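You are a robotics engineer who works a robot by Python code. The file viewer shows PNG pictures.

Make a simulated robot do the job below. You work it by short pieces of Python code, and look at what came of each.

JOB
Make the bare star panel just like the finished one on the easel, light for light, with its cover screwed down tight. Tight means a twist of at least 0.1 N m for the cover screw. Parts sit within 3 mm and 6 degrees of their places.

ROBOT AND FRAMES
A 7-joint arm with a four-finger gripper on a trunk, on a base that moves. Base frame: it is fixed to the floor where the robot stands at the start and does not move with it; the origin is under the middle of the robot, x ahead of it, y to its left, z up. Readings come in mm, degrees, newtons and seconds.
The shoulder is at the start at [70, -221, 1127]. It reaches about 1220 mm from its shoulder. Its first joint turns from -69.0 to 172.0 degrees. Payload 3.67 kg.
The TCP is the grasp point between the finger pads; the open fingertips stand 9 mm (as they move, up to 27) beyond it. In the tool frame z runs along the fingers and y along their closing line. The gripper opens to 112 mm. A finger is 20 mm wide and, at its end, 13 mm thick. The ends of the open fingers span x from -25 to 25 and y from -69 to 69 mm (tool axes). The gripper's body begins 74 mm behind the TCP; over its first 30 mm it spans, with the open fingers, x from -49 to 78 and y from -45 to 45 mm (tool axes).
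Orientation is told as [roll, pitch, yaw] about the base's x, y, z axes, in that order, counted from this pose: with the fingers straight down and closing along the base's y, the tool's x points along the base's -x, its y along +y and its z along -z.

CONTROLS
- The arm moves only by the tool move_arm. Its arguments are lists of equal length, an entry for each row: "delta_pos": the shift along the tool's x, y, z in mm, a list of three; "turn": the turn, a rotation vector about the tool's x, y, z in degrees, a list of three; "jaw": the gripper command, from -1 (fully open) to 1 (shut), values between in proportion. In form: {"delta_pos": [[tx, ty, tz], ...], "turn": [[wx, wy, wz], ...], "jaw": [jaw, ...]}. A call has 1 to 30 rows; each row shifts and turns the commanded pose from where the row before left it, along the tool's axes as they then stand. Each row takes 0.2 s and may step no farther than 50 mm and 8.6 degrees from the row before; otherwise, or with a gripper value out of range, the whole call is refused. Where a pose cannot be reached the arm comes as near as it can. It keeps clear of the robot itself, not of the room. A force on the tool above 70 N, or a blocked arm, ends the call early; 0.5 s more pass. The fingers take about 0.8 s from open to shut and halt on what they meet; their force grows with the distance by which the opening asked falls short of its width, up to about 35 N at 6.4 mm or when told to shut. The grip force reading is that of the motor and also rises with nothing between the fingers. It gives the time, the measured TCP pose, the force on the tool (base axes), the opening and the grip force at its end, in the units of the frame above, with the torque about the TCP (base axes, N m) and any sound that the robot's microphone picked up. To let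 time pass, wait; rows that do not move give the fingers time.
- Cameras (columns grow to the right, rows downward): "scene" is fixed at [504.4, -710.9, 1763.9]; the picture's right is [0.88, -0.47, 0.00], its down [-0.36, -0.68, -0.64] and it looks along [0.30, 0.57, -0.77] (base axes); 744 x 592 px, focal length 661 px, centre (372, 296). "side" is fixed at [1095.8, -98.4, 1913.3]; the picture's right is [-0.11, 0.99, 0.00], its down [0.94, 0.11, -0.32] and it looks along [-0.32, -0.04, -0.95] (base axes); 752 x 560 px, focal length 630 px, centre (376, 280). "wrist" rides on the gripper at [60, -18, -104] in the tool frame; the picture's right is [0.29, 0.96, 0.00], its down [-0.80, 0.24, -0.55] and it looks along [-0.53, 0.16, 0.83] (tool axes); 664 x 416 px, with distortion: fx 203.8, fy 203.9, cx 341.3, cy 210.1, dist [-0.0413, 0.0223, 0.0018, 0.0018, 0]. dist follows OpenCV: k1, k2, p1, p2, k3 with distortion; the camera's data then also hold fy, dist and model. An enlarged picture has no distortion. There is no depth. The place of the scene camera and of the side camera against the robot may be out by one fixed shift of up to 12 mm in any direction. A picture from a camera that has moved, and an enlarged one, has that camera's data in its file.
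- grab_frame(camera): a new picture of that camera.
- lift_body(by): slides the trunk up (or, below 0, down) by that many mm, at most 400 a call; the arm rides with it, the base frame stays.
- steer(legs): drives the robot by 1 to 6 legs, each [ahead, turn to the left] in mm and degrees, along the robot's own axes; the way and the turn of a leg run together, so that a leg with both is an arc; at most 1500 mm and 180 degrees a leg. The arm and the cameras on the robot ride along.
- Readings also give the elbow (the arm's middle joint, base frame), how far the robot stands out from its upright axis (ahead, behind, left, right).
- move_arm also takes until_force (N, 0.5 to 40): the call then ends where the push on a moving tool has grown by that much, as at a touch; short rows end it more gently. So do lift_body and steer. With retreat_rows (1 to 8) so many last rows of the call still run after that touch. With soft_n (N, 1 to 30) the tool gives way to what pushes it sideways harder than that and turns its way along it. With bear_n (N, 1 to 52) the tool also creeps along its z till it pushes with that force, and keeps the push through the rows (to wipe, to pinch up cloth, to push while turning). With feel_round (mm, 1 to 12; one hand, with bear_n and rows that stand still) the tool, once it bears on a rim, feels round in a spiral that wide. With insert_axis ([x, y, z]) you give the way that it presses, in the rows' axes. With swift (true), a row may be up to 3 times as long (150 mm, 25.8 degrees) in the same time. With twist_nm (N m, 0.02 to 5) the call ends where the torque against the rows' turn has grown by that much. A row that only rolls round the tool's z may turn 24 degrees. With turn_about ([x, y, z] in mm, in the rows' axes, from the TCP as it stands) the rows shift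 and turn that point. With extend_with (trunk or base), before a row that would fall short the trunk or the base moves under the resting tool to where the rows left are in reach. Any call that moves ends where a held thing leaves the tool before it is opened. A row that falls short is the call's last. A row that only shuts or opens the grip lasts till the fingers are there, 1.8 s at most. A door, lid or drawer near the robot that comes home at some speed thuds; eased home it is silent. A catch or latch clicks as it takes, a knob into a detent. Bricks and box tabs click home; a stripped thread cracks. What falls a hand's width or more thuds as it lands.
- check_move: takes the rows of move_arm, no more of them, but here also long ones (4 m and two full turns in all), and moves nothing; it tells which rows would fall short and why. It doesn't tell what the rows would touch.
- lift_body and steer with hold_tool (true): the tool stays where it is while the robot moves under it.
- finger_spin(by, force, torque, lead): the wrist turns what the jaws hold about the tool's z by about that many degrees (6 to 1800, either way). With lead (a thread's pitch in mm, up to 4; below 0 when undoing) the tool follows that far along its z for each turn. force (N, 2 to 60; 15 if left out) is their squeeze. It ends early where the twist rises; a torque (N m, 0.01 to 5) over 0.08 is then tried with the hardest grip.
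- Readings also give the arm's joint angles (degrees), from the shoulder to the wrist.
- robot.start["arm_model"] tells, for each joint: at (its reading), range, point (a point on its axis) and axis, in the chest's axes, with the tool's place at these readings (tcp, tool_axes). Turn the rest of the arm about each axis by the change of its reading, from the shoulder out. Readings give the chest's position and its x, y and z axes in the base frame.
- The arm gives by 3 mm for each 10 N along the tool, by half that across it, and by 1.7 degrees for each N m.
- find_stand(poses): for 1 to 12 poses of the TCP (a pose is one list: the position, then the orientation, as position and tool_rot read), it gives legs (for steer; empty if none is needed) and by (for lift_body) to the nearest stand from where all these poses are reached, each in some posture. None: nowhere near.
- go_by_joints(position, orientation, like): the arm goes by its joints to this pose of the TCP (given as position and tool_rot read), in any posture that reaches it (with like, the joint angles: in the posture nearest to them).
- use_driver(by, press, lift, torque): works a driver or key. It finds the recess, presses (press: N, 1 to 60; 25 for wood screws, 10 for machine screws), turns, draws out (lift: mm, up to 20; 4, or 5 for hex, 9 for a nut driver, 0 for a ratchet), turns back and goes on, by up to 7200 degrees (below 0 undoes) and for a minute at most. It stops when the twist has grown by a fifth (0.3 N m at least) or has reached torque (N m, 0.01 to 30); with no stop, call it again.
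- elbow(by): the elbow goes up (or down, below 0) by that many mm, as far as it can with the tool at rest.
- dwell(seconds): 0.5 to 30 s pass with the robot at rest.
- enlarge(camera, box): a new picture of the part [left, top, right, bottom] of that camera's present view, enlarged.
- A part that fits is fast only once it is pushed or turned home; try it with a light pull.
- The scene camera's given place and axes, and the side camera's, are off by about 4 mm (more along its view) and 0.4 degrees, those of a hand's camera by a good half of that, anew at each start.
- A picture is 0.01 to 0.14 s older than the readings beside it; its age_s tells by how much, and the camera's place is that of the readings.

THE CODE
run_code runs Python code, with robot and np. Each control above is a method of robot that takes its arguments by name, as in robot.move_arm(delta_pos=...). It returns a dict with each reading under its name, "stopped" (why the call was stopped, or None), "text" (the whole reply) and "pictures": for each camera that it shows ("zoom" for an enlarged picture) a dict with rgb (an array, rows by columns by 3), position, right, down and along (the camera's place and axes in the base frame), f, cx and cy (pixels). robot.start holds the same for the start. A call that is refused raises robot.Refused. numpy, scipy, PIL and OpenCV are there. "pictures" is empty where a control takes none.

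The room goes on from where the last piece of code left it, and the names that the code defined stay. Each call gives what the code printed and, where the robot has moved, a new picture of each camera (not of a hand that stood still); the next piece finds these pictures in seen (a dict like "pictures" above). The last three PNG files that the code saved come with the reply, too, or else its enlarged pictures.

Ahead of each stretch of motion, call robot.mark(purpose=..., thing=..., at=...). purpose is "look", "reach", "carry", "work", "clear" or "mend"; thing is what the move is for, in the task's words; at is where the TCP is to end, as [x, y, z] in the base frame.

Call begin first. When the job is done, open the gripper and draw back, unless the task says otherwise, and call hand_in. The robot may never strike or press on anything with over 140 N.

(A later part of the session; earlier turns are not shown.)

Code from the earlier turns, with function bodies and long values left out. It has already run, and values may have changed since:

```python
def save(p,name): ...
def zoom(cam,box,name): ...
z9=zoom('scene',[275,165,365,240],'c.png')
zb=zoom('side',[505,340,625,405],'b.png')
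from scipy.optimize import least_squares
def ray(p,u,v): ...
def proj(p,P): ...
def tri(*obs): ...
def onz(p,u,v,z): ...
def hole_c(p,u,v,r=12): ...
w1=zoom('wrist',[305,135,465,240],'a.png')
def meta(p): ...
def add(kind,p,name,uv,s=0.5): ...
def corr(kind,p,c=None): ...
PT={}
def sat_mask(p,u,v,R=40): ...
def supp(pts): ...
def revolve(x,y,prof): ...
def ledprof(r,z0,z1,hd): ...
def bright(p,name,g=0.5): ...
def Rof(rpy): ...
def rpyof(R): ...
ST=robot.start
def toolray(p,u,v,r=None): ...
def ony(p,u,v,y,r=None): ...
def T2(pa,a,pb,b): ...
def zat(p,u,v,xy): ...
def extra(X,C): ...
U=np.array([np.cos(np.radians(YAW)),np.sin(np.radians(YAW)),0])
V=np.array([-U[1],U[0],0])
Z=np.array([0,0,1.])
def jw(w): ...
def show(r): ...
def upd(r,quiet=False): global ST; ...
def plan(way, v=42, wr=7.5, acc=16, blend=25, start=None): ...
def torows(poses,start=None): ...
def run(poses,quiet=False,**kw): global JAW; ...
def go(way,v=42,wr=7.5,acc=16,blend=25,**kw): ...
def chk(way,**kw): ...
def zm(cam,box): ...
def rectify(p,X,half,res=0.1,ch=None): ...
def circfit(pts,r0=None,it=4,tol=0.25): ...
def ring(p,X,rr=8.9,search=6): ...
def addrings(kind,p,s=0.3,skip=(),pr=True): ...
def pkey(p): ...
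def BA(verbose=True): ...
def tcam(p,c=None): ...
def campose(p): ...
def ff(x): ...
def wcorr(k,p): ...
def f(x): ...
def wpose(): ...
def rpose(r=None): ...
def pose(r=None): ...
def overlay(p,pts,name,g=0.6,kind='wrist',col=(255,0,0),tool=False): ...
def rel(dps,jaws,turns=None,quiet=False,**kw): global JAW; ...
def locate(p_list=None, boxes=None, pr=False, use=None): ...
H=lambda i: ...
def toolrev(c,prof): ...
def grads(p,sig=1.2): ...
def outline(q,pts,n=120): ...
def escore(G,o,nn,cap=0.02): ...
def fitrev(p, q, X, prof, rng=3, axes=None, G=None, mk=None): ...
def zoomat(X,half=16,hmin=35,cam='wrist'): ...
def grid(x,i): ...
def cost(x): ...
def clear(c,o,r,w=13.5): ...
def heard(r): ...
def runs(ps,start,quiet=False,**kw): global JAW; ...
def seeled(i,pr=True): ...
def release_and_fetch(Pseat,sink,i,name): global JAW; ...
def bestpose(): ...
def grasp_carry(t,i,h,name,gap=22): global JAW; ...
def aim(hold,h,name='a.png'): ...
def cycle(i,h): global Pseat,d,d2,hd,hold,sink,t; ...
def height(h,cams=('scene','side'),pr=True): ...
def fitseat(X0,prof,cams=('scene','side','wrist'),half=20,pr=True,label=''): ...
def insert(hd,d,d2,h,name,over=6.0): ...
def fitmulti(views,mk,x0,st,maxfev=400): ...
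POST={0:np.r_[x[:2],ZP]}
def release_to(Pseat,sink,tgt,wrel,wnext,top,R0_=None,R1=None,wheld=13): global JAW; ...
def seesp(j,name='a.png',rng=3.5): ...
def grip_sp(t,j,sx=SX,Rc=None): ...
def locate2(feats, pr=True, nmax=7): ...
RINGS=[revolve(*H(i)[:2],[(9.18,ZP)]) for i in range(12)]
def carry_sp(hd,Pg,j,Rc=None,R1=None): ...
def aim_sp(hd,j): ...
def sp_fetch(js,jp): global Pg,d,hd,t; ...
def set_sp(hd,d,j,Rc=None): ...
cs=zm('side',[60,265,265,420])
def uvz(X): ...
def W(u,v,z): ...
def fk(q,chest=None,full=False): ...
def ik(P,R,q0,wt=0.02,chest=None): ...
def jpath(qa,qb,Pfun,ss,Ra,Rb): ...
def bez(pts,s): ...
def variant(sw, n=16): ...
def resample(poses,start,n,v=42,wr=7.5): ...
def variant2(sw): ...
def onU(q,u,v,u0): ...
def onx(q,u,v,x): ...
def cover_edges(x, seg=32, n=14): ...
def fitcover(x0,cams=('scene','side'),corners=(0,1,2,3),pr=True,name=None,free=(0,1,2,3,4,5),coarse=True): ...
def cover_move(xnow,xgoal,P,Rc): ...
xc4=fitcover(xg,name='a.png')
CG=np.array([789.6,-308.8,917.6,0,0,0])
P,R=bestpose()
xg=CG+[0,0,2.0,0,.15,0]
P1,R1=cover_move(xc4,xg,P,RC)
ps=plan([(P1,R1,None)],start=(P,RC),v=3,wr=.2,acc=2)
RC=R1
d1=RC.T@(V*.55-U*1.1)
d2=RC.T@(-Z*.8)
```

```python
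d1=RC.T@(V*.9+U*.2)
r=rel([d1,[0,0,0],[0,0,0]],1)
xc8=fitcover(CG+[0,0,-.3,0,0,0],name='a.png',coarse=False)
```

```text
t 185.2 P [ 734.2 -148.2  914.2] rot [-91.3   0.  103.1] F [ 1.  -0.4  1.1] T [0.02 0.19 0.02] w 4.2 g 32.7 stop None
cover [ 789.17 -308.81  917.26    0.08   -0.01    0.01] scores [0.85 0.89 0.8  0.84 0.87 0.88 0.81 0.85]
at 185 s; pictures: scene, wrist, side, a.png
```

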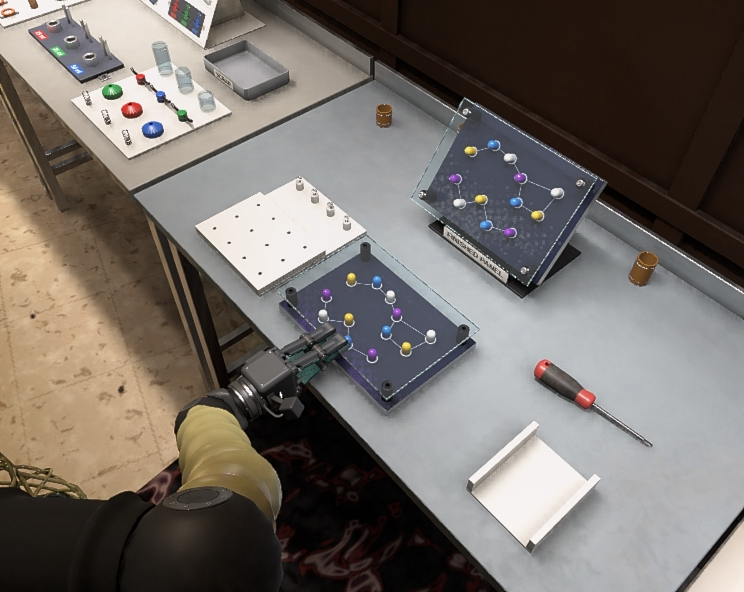

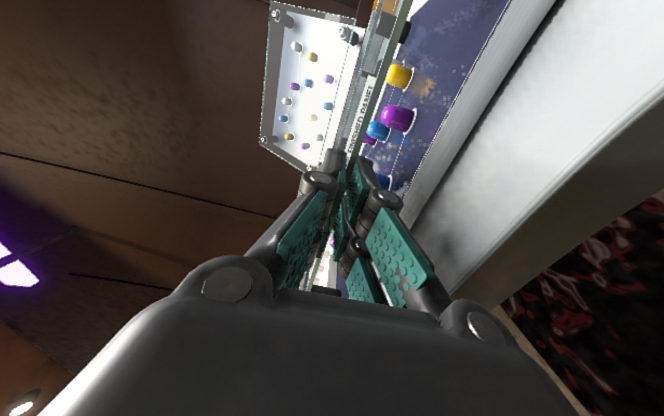

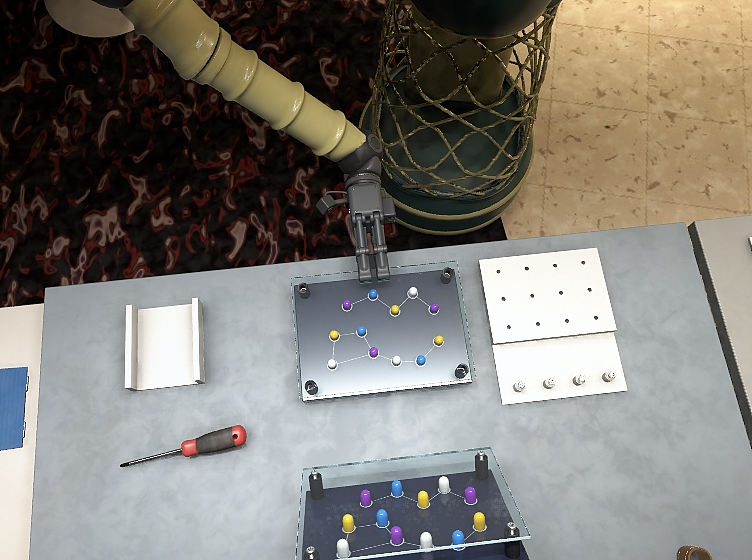

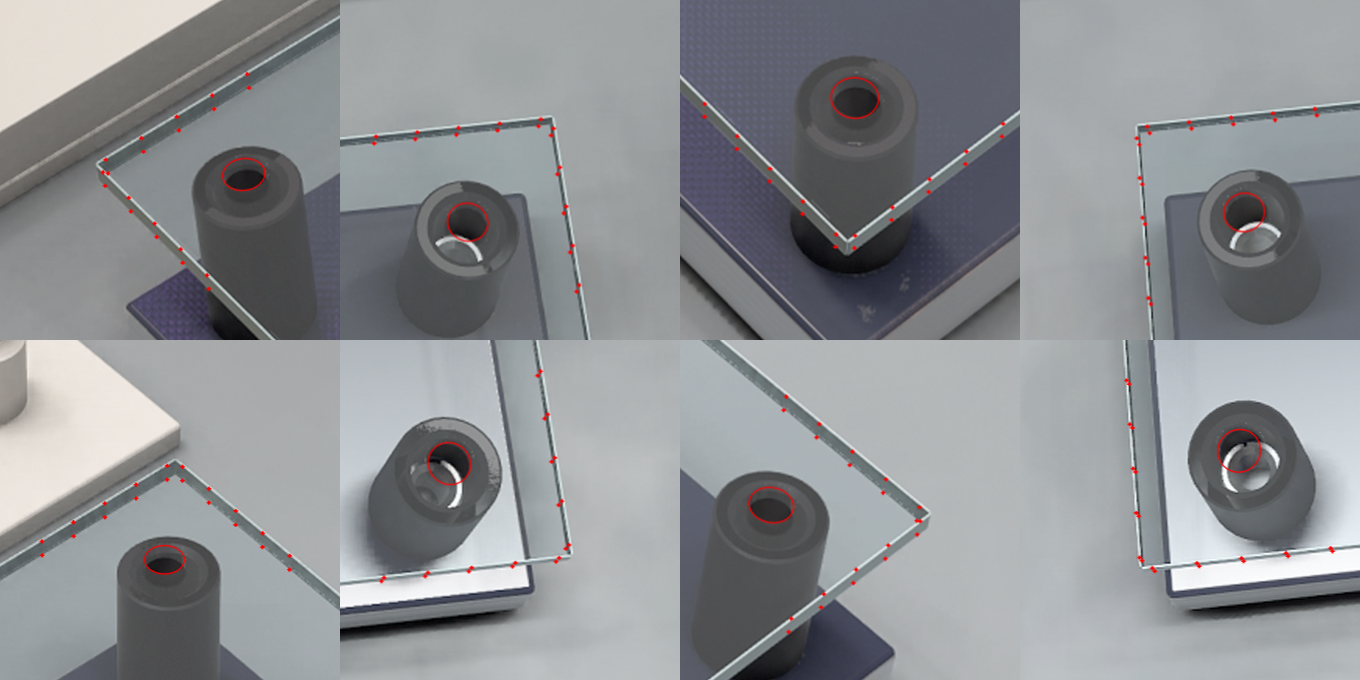

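```python
P,R=bestpose()
robot.mark(purpose='clear',thing='cover',at=(P-U*42).tolist())
b=RC.T@(-U)
r=rel([RC.T@Z*.4,[0,0,0],b*6,b*14,b*16,b*6],[jw(8),jw(14),jw(14),jw(14),jw(14),jw(14)])
xc9=fitcover(xc8,name='a.png',coarse=False)
SC={}
def scr(x,j): return [revolve(x[0],x[1],[(x[2],x[3]-x[4]),(x[2],x[3]-1.1),(x[2]-1.1,x[3])]),revolve(x[0],x[1],[(x[2]-1.1,x[3])])]
for j in range(4):
    p0_=PT[f'sc{j}']
    # the yaw-103 wrist view has its own offset
    x,sc=fitmulti([('scene',z9),('side',zb),('wrist',w1)],lambda x:scr(x,j),[*p0_[:2],5.3,898,4],[.4,.4,.2,.4,.4]);print('screw',j,x,round(sc,2),uvz(np.r_[x[:2],0]));SC[j]=x
s_=zoomat(PT['sc0']-Z*12,22,hmin=22,cam='scene');overlay(s_,scr(SC[0],0),'b.png',kind='scene',g=.9)
print('mm/px',(PT['sc0']-s_['position'])@s_['along']/s_['f'])
s2_=zm('side',[465,445,500,480]);save(s2_,'c.png')
```

```text
t 187.0 P [ 695.2 -158.8  913.6] rot [-91.2   0.  103.1] F [-0.5  0.3  1.1] T [0.   0.   0.02] w 14.0 g 0.1 stop None
cover [ 789.04 -308.72  917.21    0.07   -0.02   -0.  ] scores [0.82 0.89 0.8  0.84 0.86 0.88 0.82 0.84]
screw 0 [902.23 111.59   5.4  898.36   4.08] 0.71 [904.21 -94.23   0.  ]
screw 1 [891.02 160.22   5.43 898.4    3.95] 0.72 [904.22 -44.32   0.  ]
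screw 2 [879.84 208.88   5.42 898.44   4.08] 0.74 [904.28   5.61   0.  ]
screw 3 [868.64 257.47   5.43 898.63   3.95] 0.69 [904.29  55.47   0.  ]
mm/px 0.1405666888742858
at 187 s; pictures: scene, wrist, side, a.png, b.png, c.png
```

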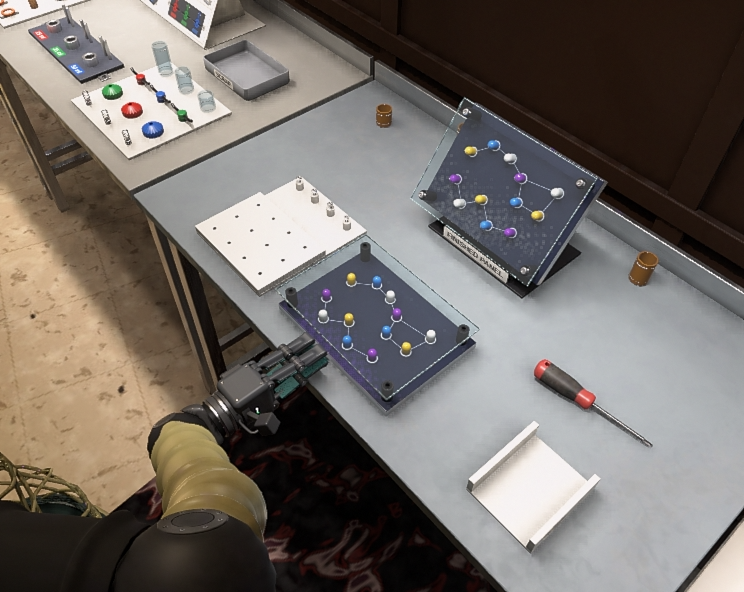

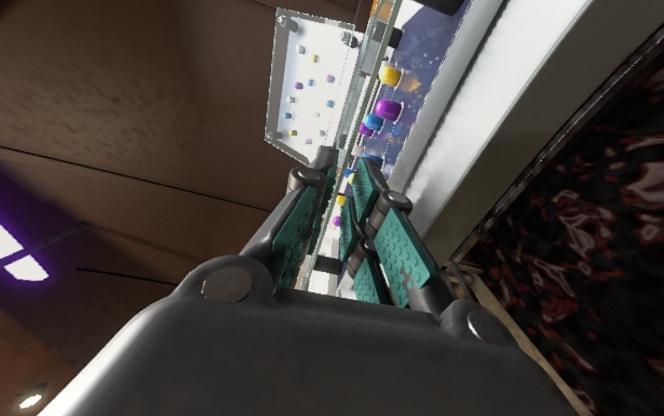

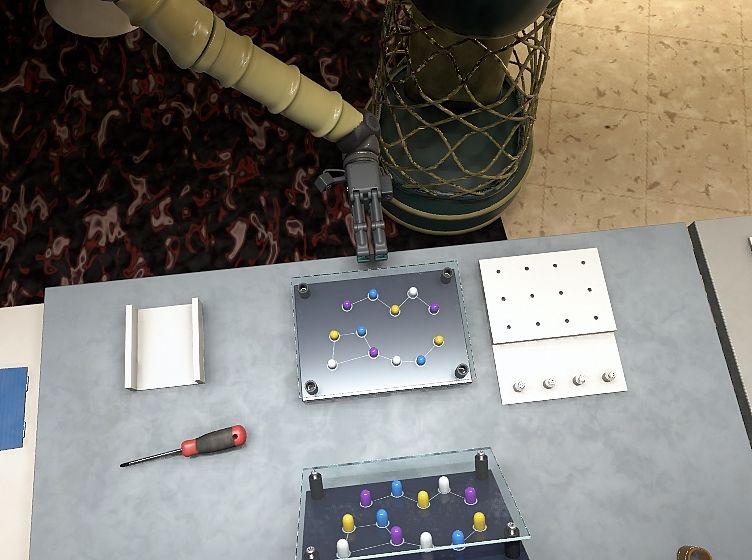

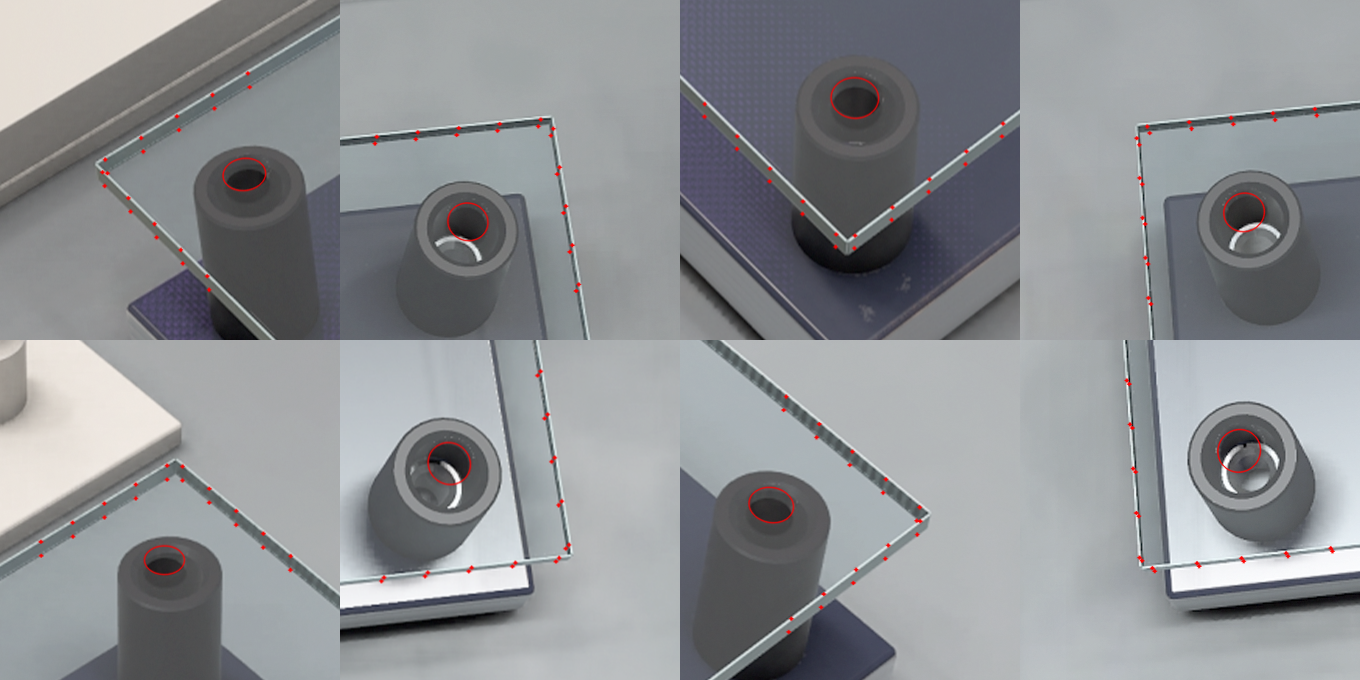

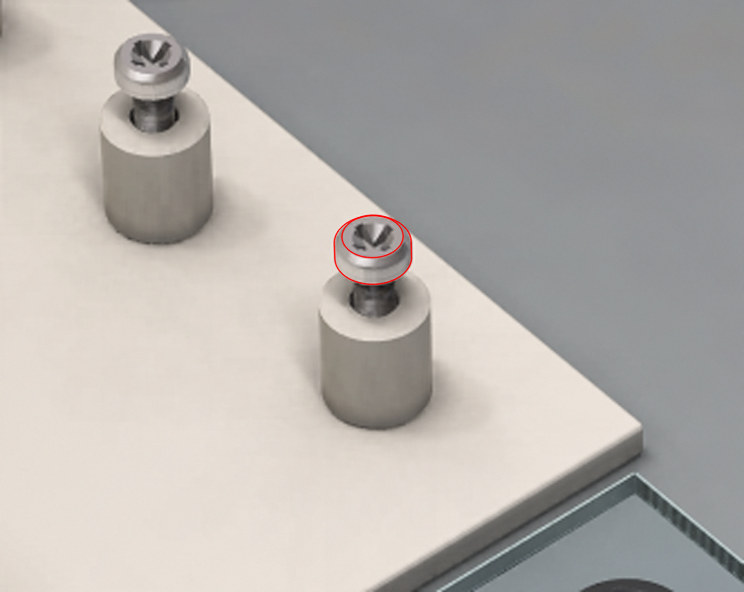

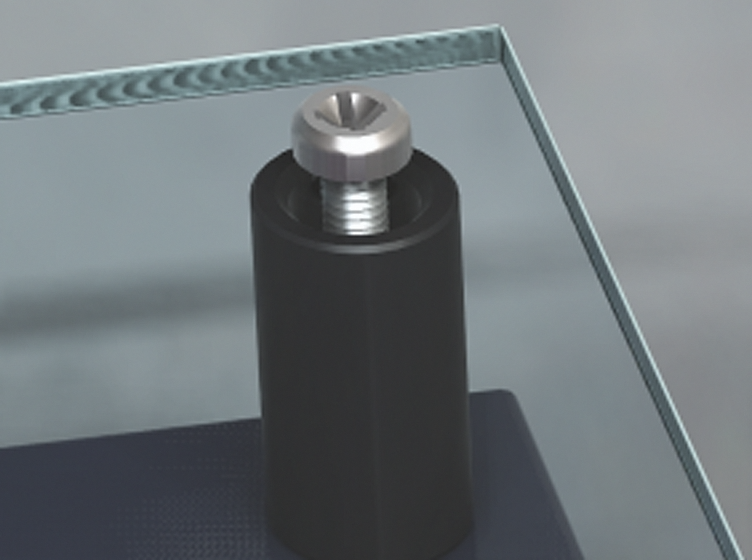

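```python
MT=np.array([-2.2,-0.2,0]);WO=W(-1.1,.1,.35)
def Tpose():
    # true TCP in my map's frame, from both noisy readings
    P,R=pose();Pr,_=rpose();return (P+Pr)/2-WO,R
def Tloc(pr=True):
    P,R=locate2(RINGS,pr=False);T=P+R@MT
    if pr: print('T by rings',uvz(T),'by readings',uvz(Tpose()[0]),'rpy',rpyof(R))
    return T,R
RY=lambda y:Rof([0,0,y])
SCR={j:np.r_[SC[j][:2],898.4] for j in range(4)}
HX=14.5;TIP=24.0;HZ=18.0     # head's top in the tool frame when gripped
Y0=193
T,R=Tpose();qn=np.array(ST['joint angles']);print(uvz(T),qn)
hov=SCR[0]-RY(Y0)@[HX,0,HZ]+Z*16
qb,e=ik(hov+Z*25,RY(Y0),np.array([115,0,40,70,-40,-60,-140.]));print(qb,e)
def swing(sw,n=21):
    out=[];a=T;b=hov+Z*25
    for s in np.arange(1,41)/40:
        ql=qn+(qb-qn)*s;P=bez([a,a+Z*130-U*25,b+Z*90-U*70-V*40,b],s)
        qt=ql[:4]+np.array([0,0,sw,0])*np.sin(np.pi*s)
        f=lambda x:np.r_[fk(np.r_[x,ql[4:]])[0]-P,np.array([.01,.01,.3,.01])*(x-qt)]
        x=least_squares(f,ql[:4]).x;q=np.r_[x,ql[4:]];out.append((P,fk(q)[1] if s<1 else RY(Y0)))
    mid=resample(out,(T,R),n)
    ps=[(P,R_,jw(14+8*min(1,k/10))) for k,(P,R_) in enumerate(mid)]
    return ps+[(hov+Z*10,RY(Y0),jw(22)),(hov+Z*2,RY(Y0),jw(22)),(hov,RY(Y0),jw(22))]
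for sw in (-20,-10,0,10,20):
    ps=swing(sw);rows=torows(ps,(T,R))
    print(sw,np.linalg.norm(rows['turn'],axis=1).max().round(1),np.linalg.norm(rows['turn'],axis=1).sum().round(0),robot.check_move(**rows)['text'][:130])
ps=swing(0);print([uvz(p[0]+p[1][:,2]*27).round(0).tolist() for p in ps])
save(cs,'a.png')
```

```text
[ 643.24 -311.44  913.59] [ 112.6   39.3   28.4  133.3  -29.6   83.9 -134.2]
[ 117.42   -1.37   43.12   64.97  -40.79  -66.48 -149.64] 0.0019148138861514528
-20 6.6 139.0 every row is in reach
-10 6.2 130.0 every row is in reach
0 6.2 130.0 every row is in reach
10 6.4 134.0 every row is in reach
20 6.7 140.0 would fall short: row 20, 21 (row 20: the arm would meet the robot's body; short by 7.0 mm and 3.0 degrees; another posture of the
[[668.0, -306.0, 941.0], [672.0, -296.0, 961.0], [680.0, -283.0, 976.0], [689.0, -270.0, 987.0], [699.0, -257.0, 995.0], [710.0, -244.0, 1000.0], [721.0, -232.0, 1003.0], [732.0, -220.0, 1005.0], [743.0, -208.0, 1006.0], [754.0, -197.0, 1005.0], [766.0, -186.0, 1004.0], [778.0, -176.0, 1001.0], [790.0, -166.0, 998.0], [802.0, -155.0, 994.0], [814.0, -146.0, 989.0], [827.0, -136.0, 984.0], [840.0, -126.0, 976.0], [853.0, -117.0, 968.0], [867.0, -108.0, 957.0], [879.0, -101.0, 945.0], [890.0, -94.0, 930.0], [890.0, -94.0, 915.0], [890.0, -94.0, 907.0], [890.0, -94.0, 905.0]]
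at 187 s; pictures: scene, wrist, side, a.png
```

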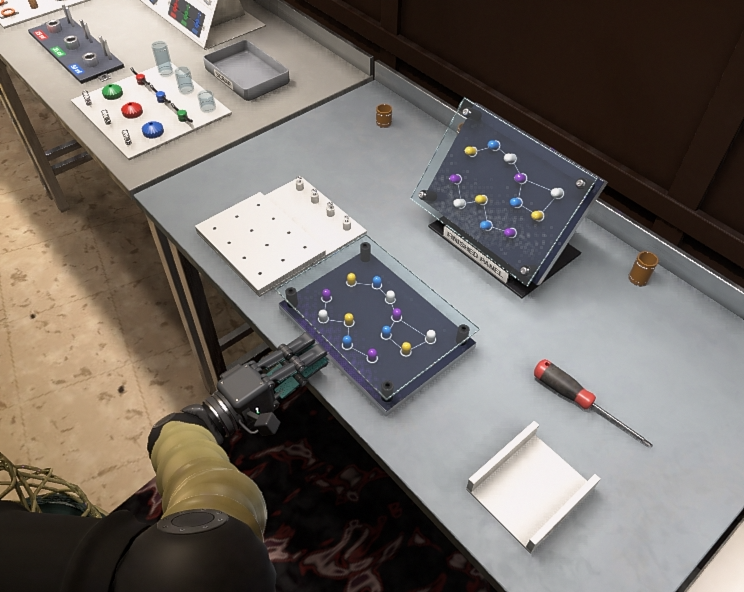

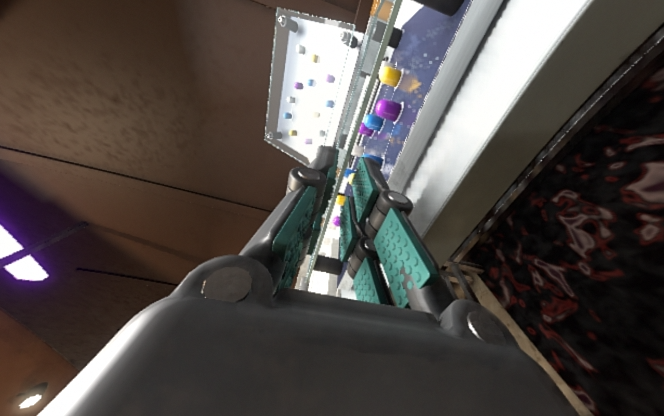

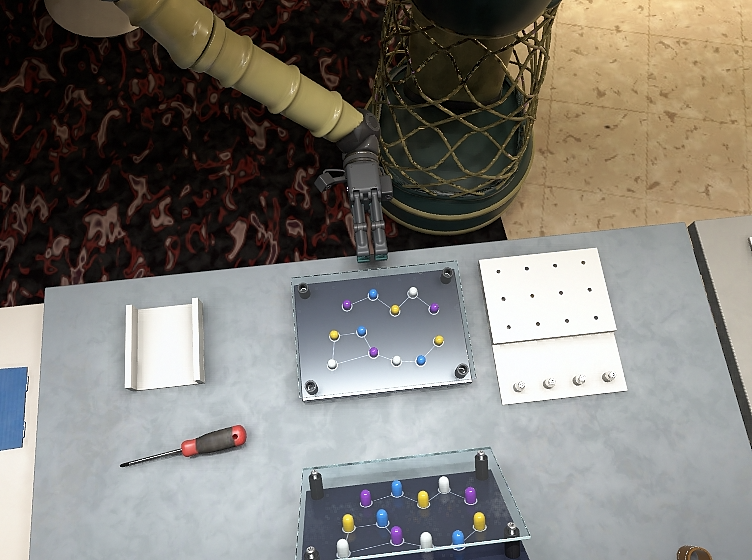

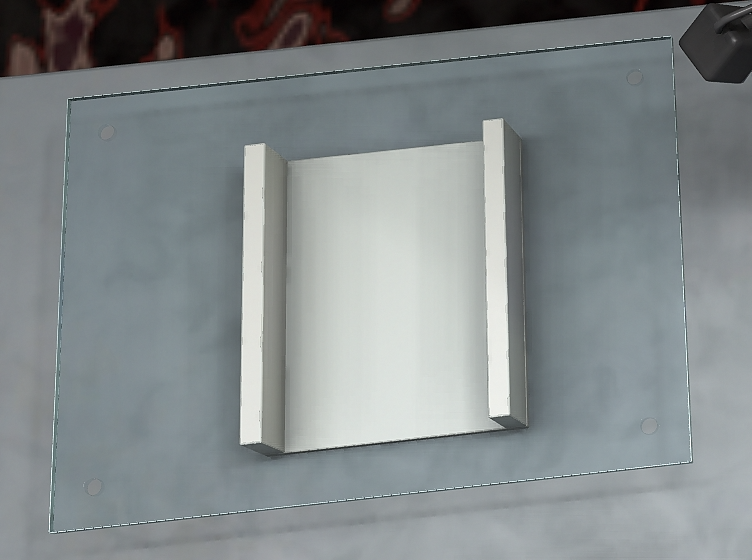

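```python
ps=swing(-5,20);rows=torows(ps,(T,R));assert robot.check_move(**rows)['text'].startswith('every')
robot.mark(purpose='reach',thing='cover screw',at=(hov-Z*16).tolist())
r=runs(ps,(T,R));print(r['joint angles'],[l for l in r['text'].split('\n') if 'allow' in l])
HEAD=[(5.4,-4.1),(5.4,-1.1),(4.3,0)]
HOLDER=[(7.9,-29.8),(7.9,-12.3)]
def seescrew(X0,name='a.png',rng=4,half=16):
    # head's top centre in the true tool frame
    T,R=Tpose();p=zoomat(X0-Z*6,half);G=grads(p);qt=tcam(p)
    t0=R.T@(X0-T)+MT
    mk=lambda X:toolrev(X,HEAD)
    best=None
    g=np.arange(-rng,rng+1e-6,.2);D=np.stack(np.meshgrid(g,g),-1).reshape(-1,2);t=t0.copy()
    for it in range(2):
        tot=0
        for prof in (HEAD,[(4.3,0)]):
            pts=toolrev(t,prof);o,nn=outline(qt,pts,60);c0=pts.mean(0);J=np.array([proj(qt,c0+a)-proj(qt,c0) for a in np.eye(3)[:2]])
            tot=tot+escore(G,o[None]+(D@J)[:,None],nn[None])/2
        k=tot.argmax();t=t+np.r_[D[k],0]
        g=np.arange(-.3,.31,.05);D=np.stack(np.meshgrid(g,g),-1).reshape(-1,2)
    if name: overlay(p,[toolrev(t,HEAD),toolrev(t,[(4.3,0)])],name,tool=True,g=.7)
    print('head in tool',t-MT,'score',round(tot[k],2),'vs map',t-t0,'rpy',rpyof(R))
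    return t-MT,tot[k]
T,R=Tloc()
t,sc=seescrew(SCR[0])
p=zoomat(SCR[0]+Z*5,30,cam='scene');bright(p,'b.png',.7)
```

```text
t 192.7 P [886.7 110.6 932.3] rot [   0.4    0.  -166.9] F [-0.5 -0.3  0.1] T [0.01 0.01 0.01] w 21.5 g 0.1 stop None
[116.0, -1.7, 42.6, 65.4, -41.9, -64.8, -148.9] ["joints allow a turn about the tool's z of: [180.0, -30.0]"]
T by rings [887.96 -92.91 931.72] by readings [889.3  -91.74 931.23] rpy [   0.41    0.16 -166.91]
head in tool [16.27  1.57 32.89] score 0.8 vs map [ 1.45 -0.7   0.  ] rpy [   0.41    0.16 -166.91]
at 193 s; pictures: scene, wrist, side, a.png, b.png
```

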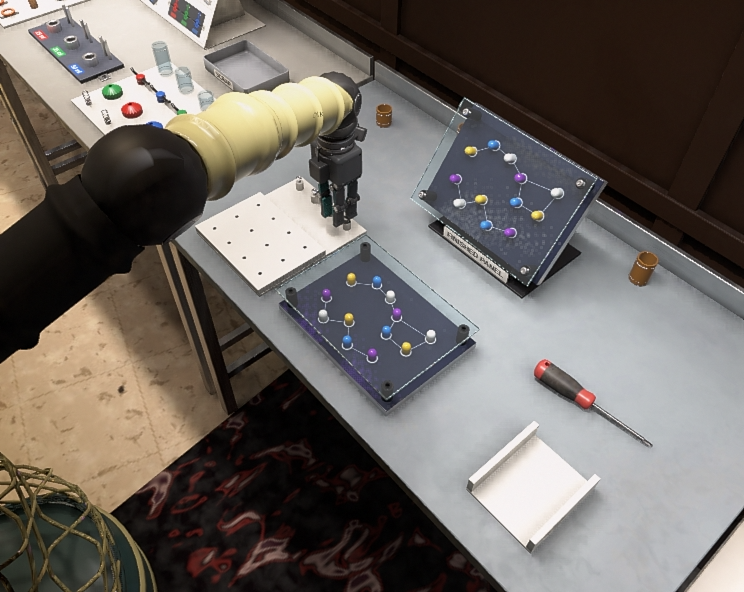

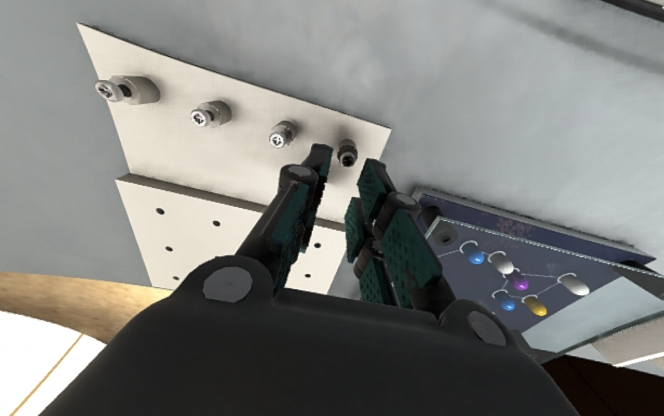

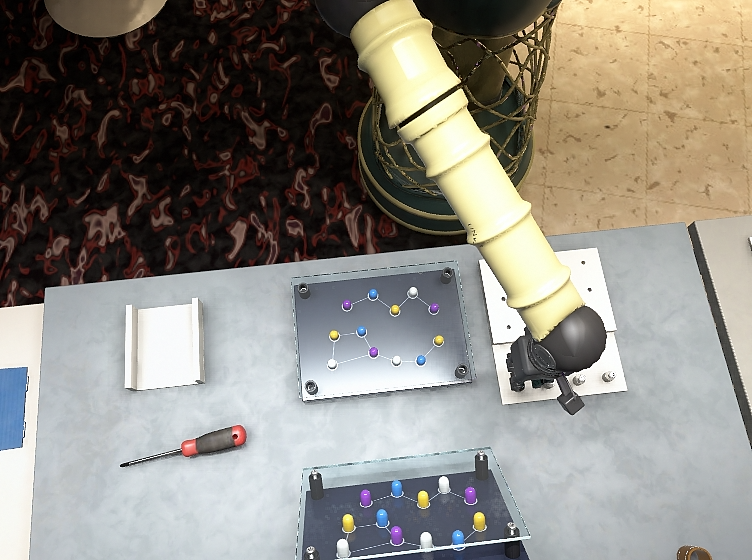

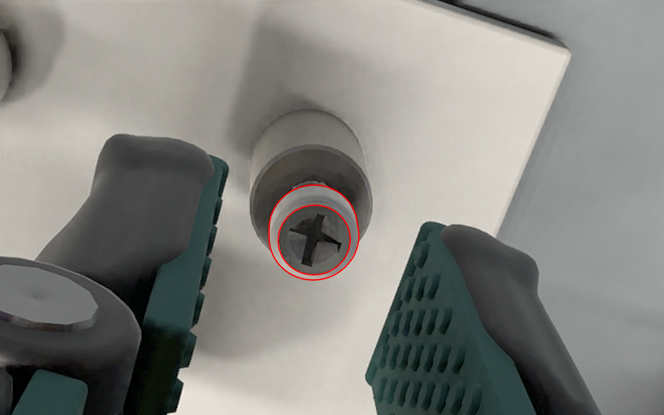

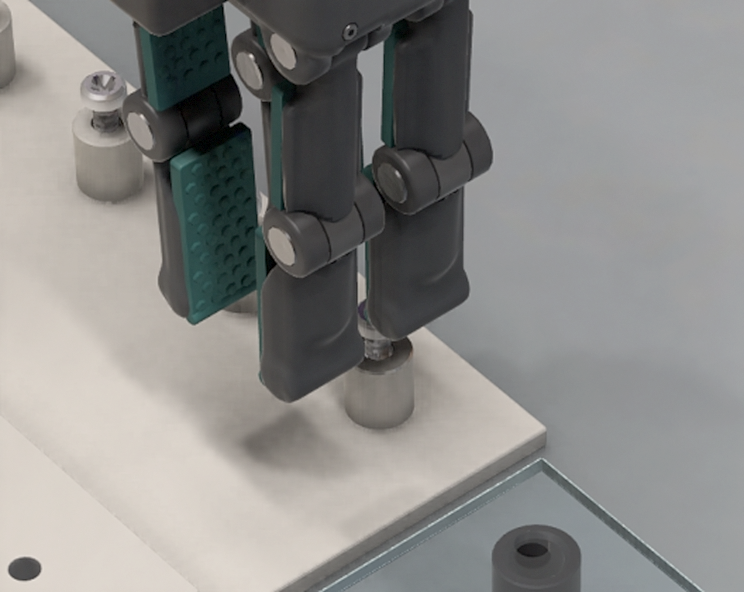

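```python
q=corr('scene',p)
X=T+R@np.array([-24.5,-11.3,24]);print(proj(q,X),R.T@(zat(q,191,323,X)-T))
overlay(p,[T+R@np.array([x,y,24]) for x in(-25,-5,5,25) for y in(-11.3,11.3,24)],'c.png',kind='scene',g=.7)
def grip_screw(t,j,Rc,Tz=None):
    T,R=Tpose()
    d=Rc@(t-[HX,0,HZ])
    if Tz is not None: d[2]=SCR[j][2]+HZ-Tz
    robot.mark(purpose='reach',thing='cover screw',at=(T+d).tolist())
    runs([(T+d*[.8,.8,.5],Rc,jw(21)),(T+d*[1,1,.88],Rc,jw(19)),(T+d,Rc,jw(17)),(T+d,Rc,1),(T+d,Rc,1)],(T,Rc))
    return T+d
Tg=grip_screw(t,0,RY(Y0),T[2])
T,R=Tloc()
t,sc=seescrew(SCR[0],rng=2)
p=zoomat(SCR[0],22,hmin=22,cam='scene');bright(p,'b.png',.6)
```

```text
[196.81 331.44] [-25.43 -11.96  21.36]
t 194.1 P [887.3 107.7 917.3] rot [   0.4    0.  -167. ] F [ 0.  -0.6  1.6] T [ 0.02  0.02 -0.01] w 10.4 g 34.8 stop None
T by rings [889.06 -95.32 916.4 ] by readings [890.46 -95.1  916.6 ] rpy [   0.35    0.11 -166.91]
head in tool [14.91 -0.06 18.22] score 0.57 vs map [1.2 0.9 0. ] rpy [   0.35    0.11 -166.91]
at 194 s; pictures: scene, wrist, side, c.png, a.png, b.png
```

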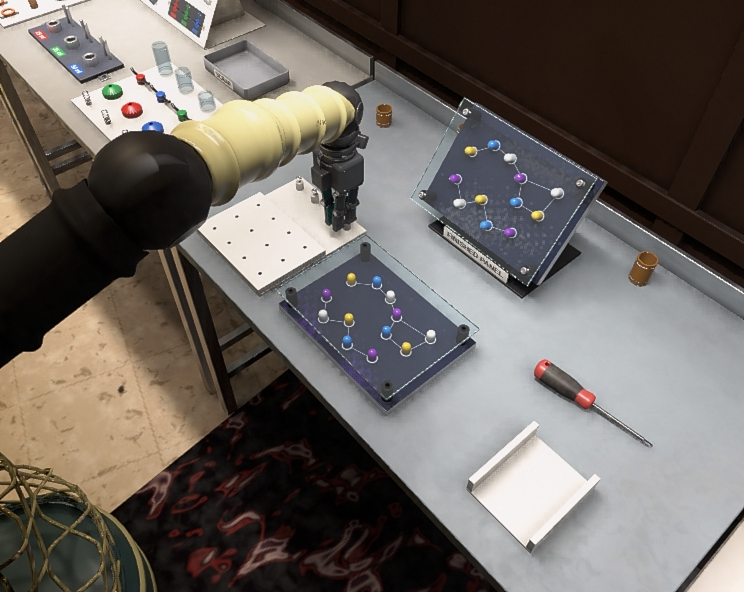

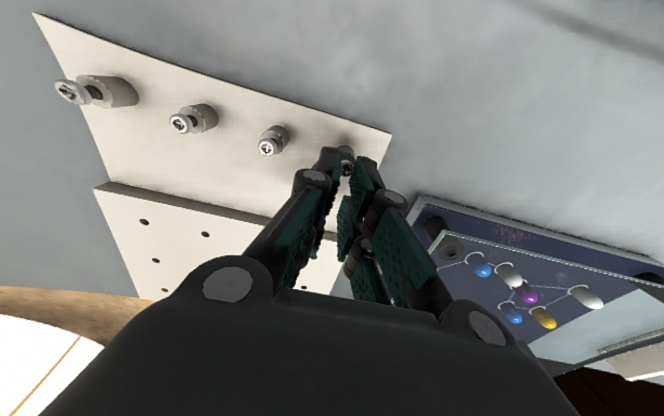

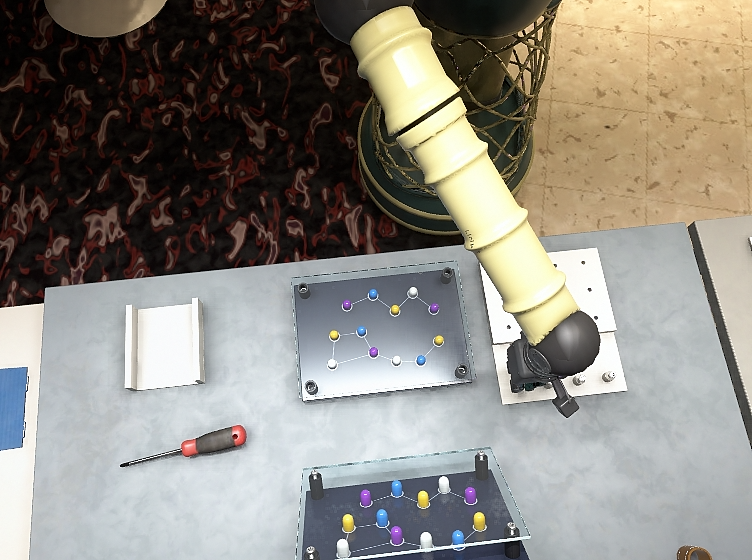

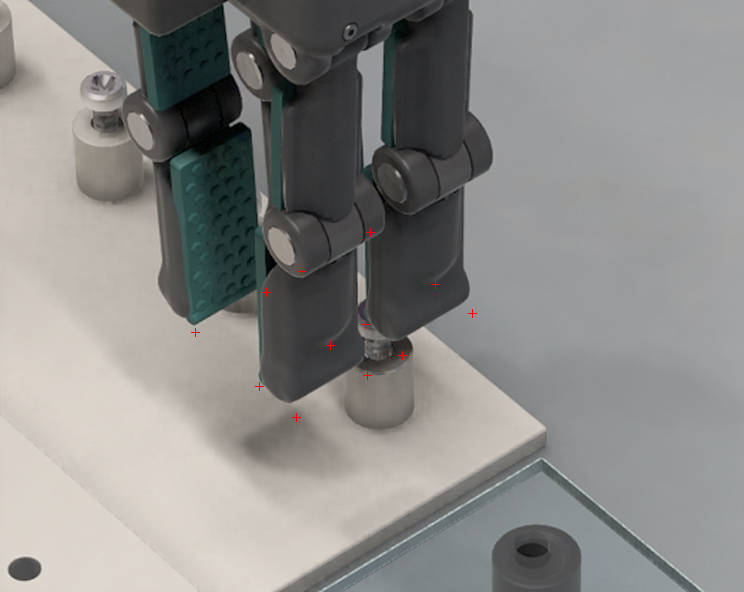

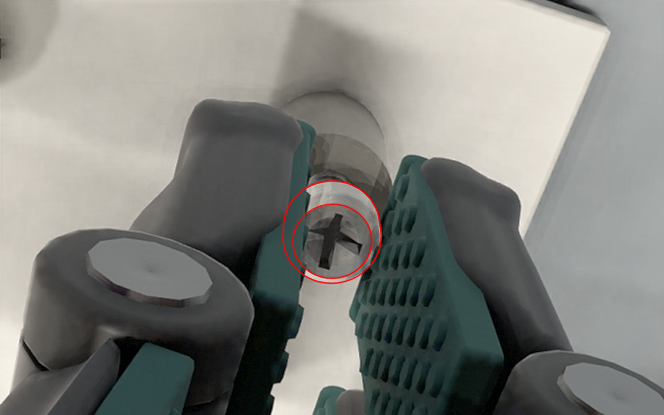

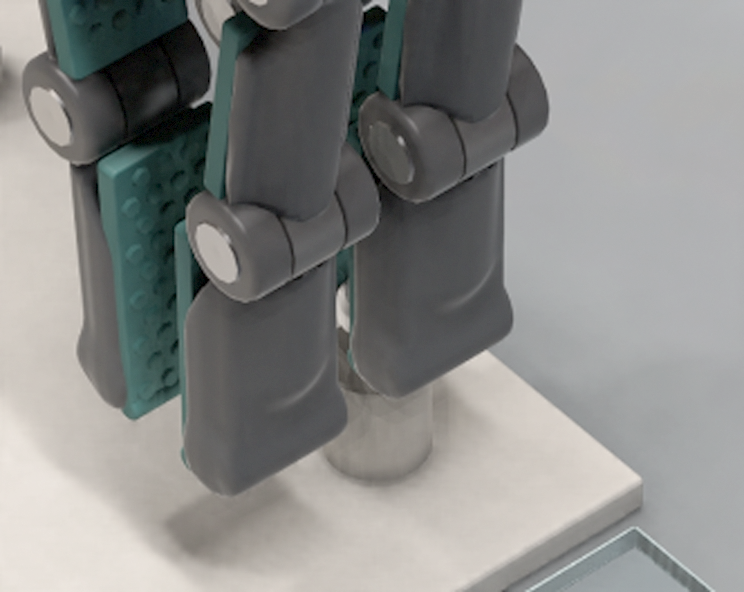

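```python
ZC=917.6;SL=29.3
hs=t.copy();hs[2]=T[2]-SCR[0][2]
def carry_screw(hs,Tg,j,Rc,R1=None,gap=9):
    R1=Rc if R1 is None else R1
    tgt=np.r_[POST[j][:2],ZC+gap]-R1@(hs+[0,0,SL])
    robot.mark(purpose='carry',thing='cover screw',at=(tgt-Z*(gap+21)).tolist())
    ps=[(Tg+Z*3,Rc,1),(Tg+Z*11,Rc,1),(Tg+Z*24,Rc,1)]+plan([(np.r_[Tg[:2],992],Rc,None),(np.r_[tgt[:2],992],R1,None),(tgt,R1,None)],start=(Tg+Z*24,Rc),v=42,acc=16,blend=14)
    return runs(ps,(Tg,Rc))
r=carry_screw(hs,Tg,2,RY(Y0));print(r['joint angles'],[l for l in r['text'].split('\n') if 'allow' in l])
T,R=Tloc()
SHANK=[(3,-4.1),(3,-SL+.7),(2.3,-SL)]
tipw=T+R@(hs+[0,0,SL]);print('tip-post',uvz(tipw-POST[2]))
def wrev(X,prof): return revolve(X[0],X[1],[(a,X[2]+b) for a,b in prof])
hole=cover_edges(xc9)[2][3]
p=zoomat(tipw+Z*5,20);overlay(p,[T-R@MT+toolrev(hs+MT,HEAD)@R.T,T-R@MT+toolrev(hs+MT,SHANK)@R.T,wrev(hole,[(3.6,.3)])],'a.png',g=.6)
p=zoomat(tipw+Z*5,22,hmin=22,cam='scene');overlay(p,[T+toolrev(hs,SHANK)@R.T,wrev(hole,[(3.6,.3)])],'b.png',kind='scene',g=.6)
p=zoomat(tipw+Z*5,30,hmin=25,cam='side');overlay(p,[T+toolrev(hs,SHANK)@R.T,wrev(hole,[(3.6,.3)])],'c.png',kind='side',g=.6)
```

```text
t 196.5 P [875.4   9.7 975.8] rot [   0.4   -0.1 -167. ] F [-0.4 -0.3  0.4] T [ 0.03 -0.03 -0.02] w 10.4 g 34.6 stop None
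[122.2, 7.1, 40.6, 74.7, -42.3, -64.1, -151.8] ["joints allow a turn about the tool's z of: [200.0, -30.0]"]
T by rings [ 854.38 -187.95  974.97] by readings [ 855.63 -187.46  974.87] rpy [   0.32   -0.03 -166.85]
tip-post [-2.1  -1.17 47.25]
at 197 s; pictures: scene, wrist, side, a.png, b.png, c.png
```

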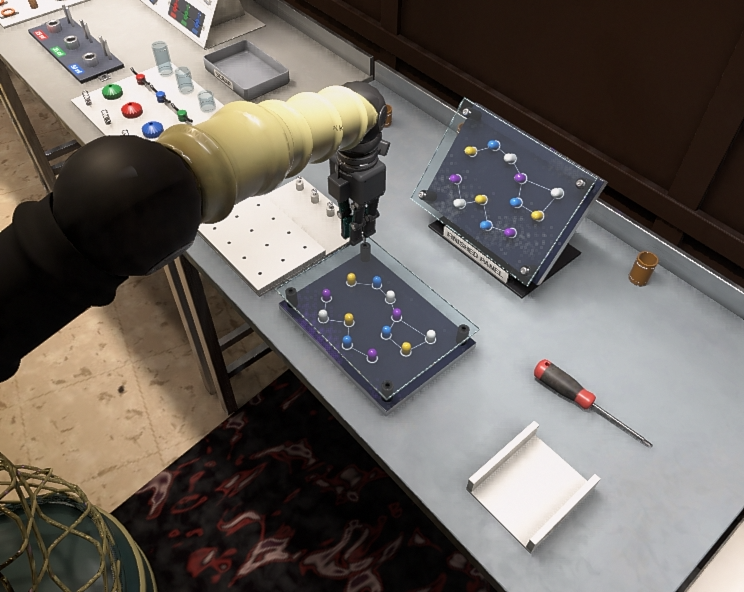

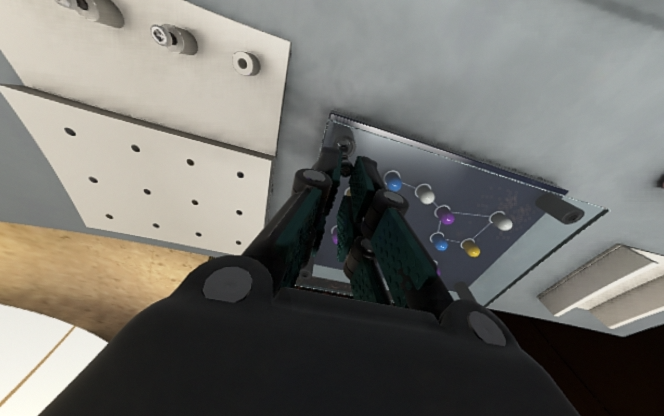

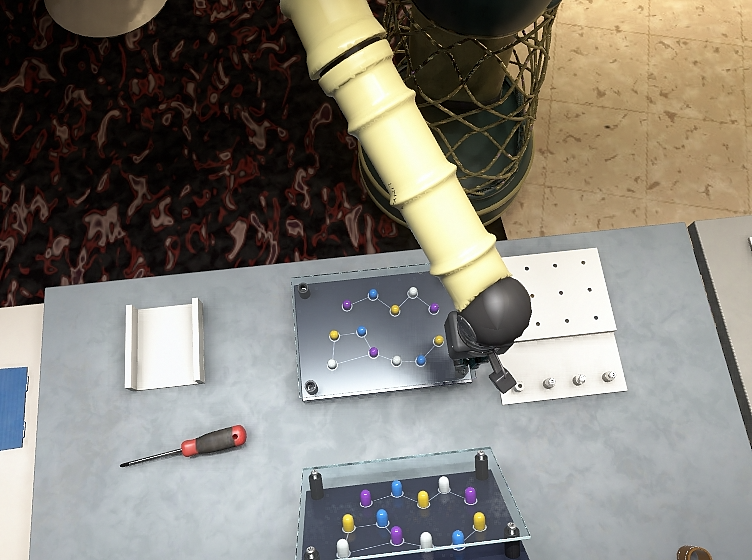

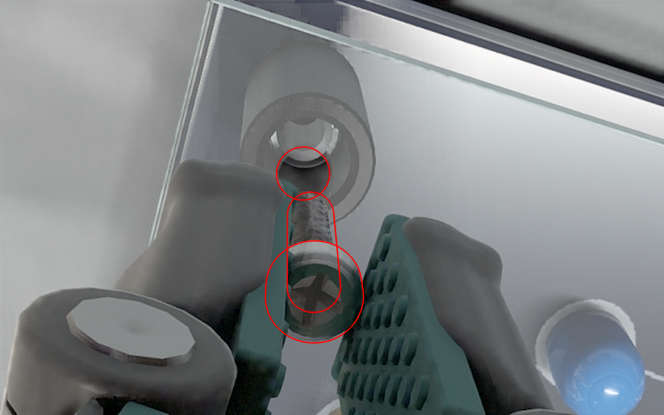

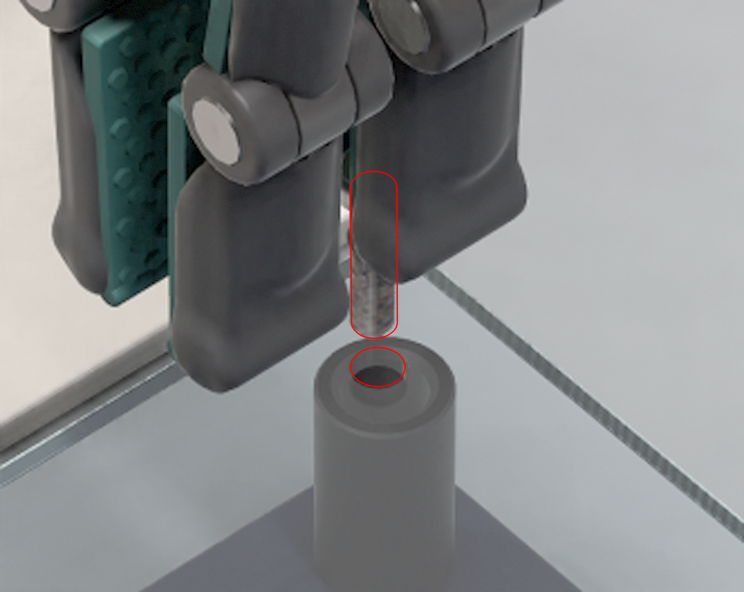

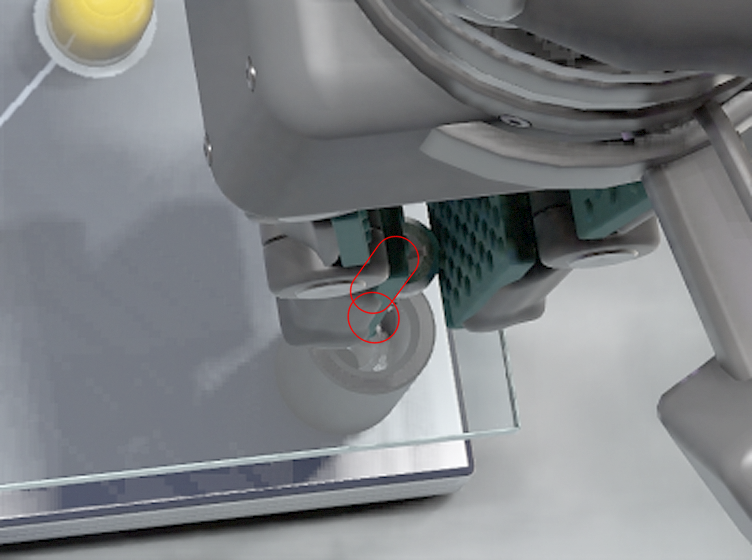

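```python
def holeaim(j,xc): 
    h=cover_edges(xc)[j][3];return (h+POST[j])/2*[1,1,0]+Z*ZC
def tipcheck(hs,j,pr=True,name='a.png'):
    T,R=Tloc(False);tipw=T+R@(hs+[0,0,SL]);hole=cover_edges(xc9)[j][3]
    if pr: print('tip-aim',uvz(tipw-holeaim(j,xc9)),'hole-post',uvz(hole-POST[j])[:2],'rpy',rpyof(R))
    if name:
        p=zoomat(tipw+Z*3,18);overlay(p,[T-R@MT+toolrev(hs+MT,HEAD)@R.T,T-R@MT+toolrev(hs+MT,SHANK)@R.T,wrev(hole,[(3.6,.3)])],name,g=.6)
        p=zoomat(tipw+Z*3,22,hmin=22,cam='scene');overlay(p,[T+toolrev(hs,SHANK)@R.T,wrev(hole,[(3.6,.3)])],'b.png',kind='scene',g=.6)
    return T,R,tipw
Rc=RY(Y0)
d=holeaim(2,xc9)+Z*2-tipw
r=rel([Rc.T@(d*[.75,.75,.4]),Rc.T@(d*[.25,.25,.4]),Rc.T@(d*[0,0,.2])],1)
T,R,tipw=tipcheck(hs,2)
```

```text
t 197.4 P [877.    9.2 968.3] rot [   0.4   -0.1 -167. ] F [ 0.3 -0.2  0.5] T [ 0.01 -0.01 -0.03] w 10.4 g 34.2 stop None
tip-aim [ 0.26 -0.89  1.46] hole-post [-0.33  0.22] rpy [   0.37    0.01 -166.99]
at 197 s; pictures: scene, wrist, side, a.png, b.png
```

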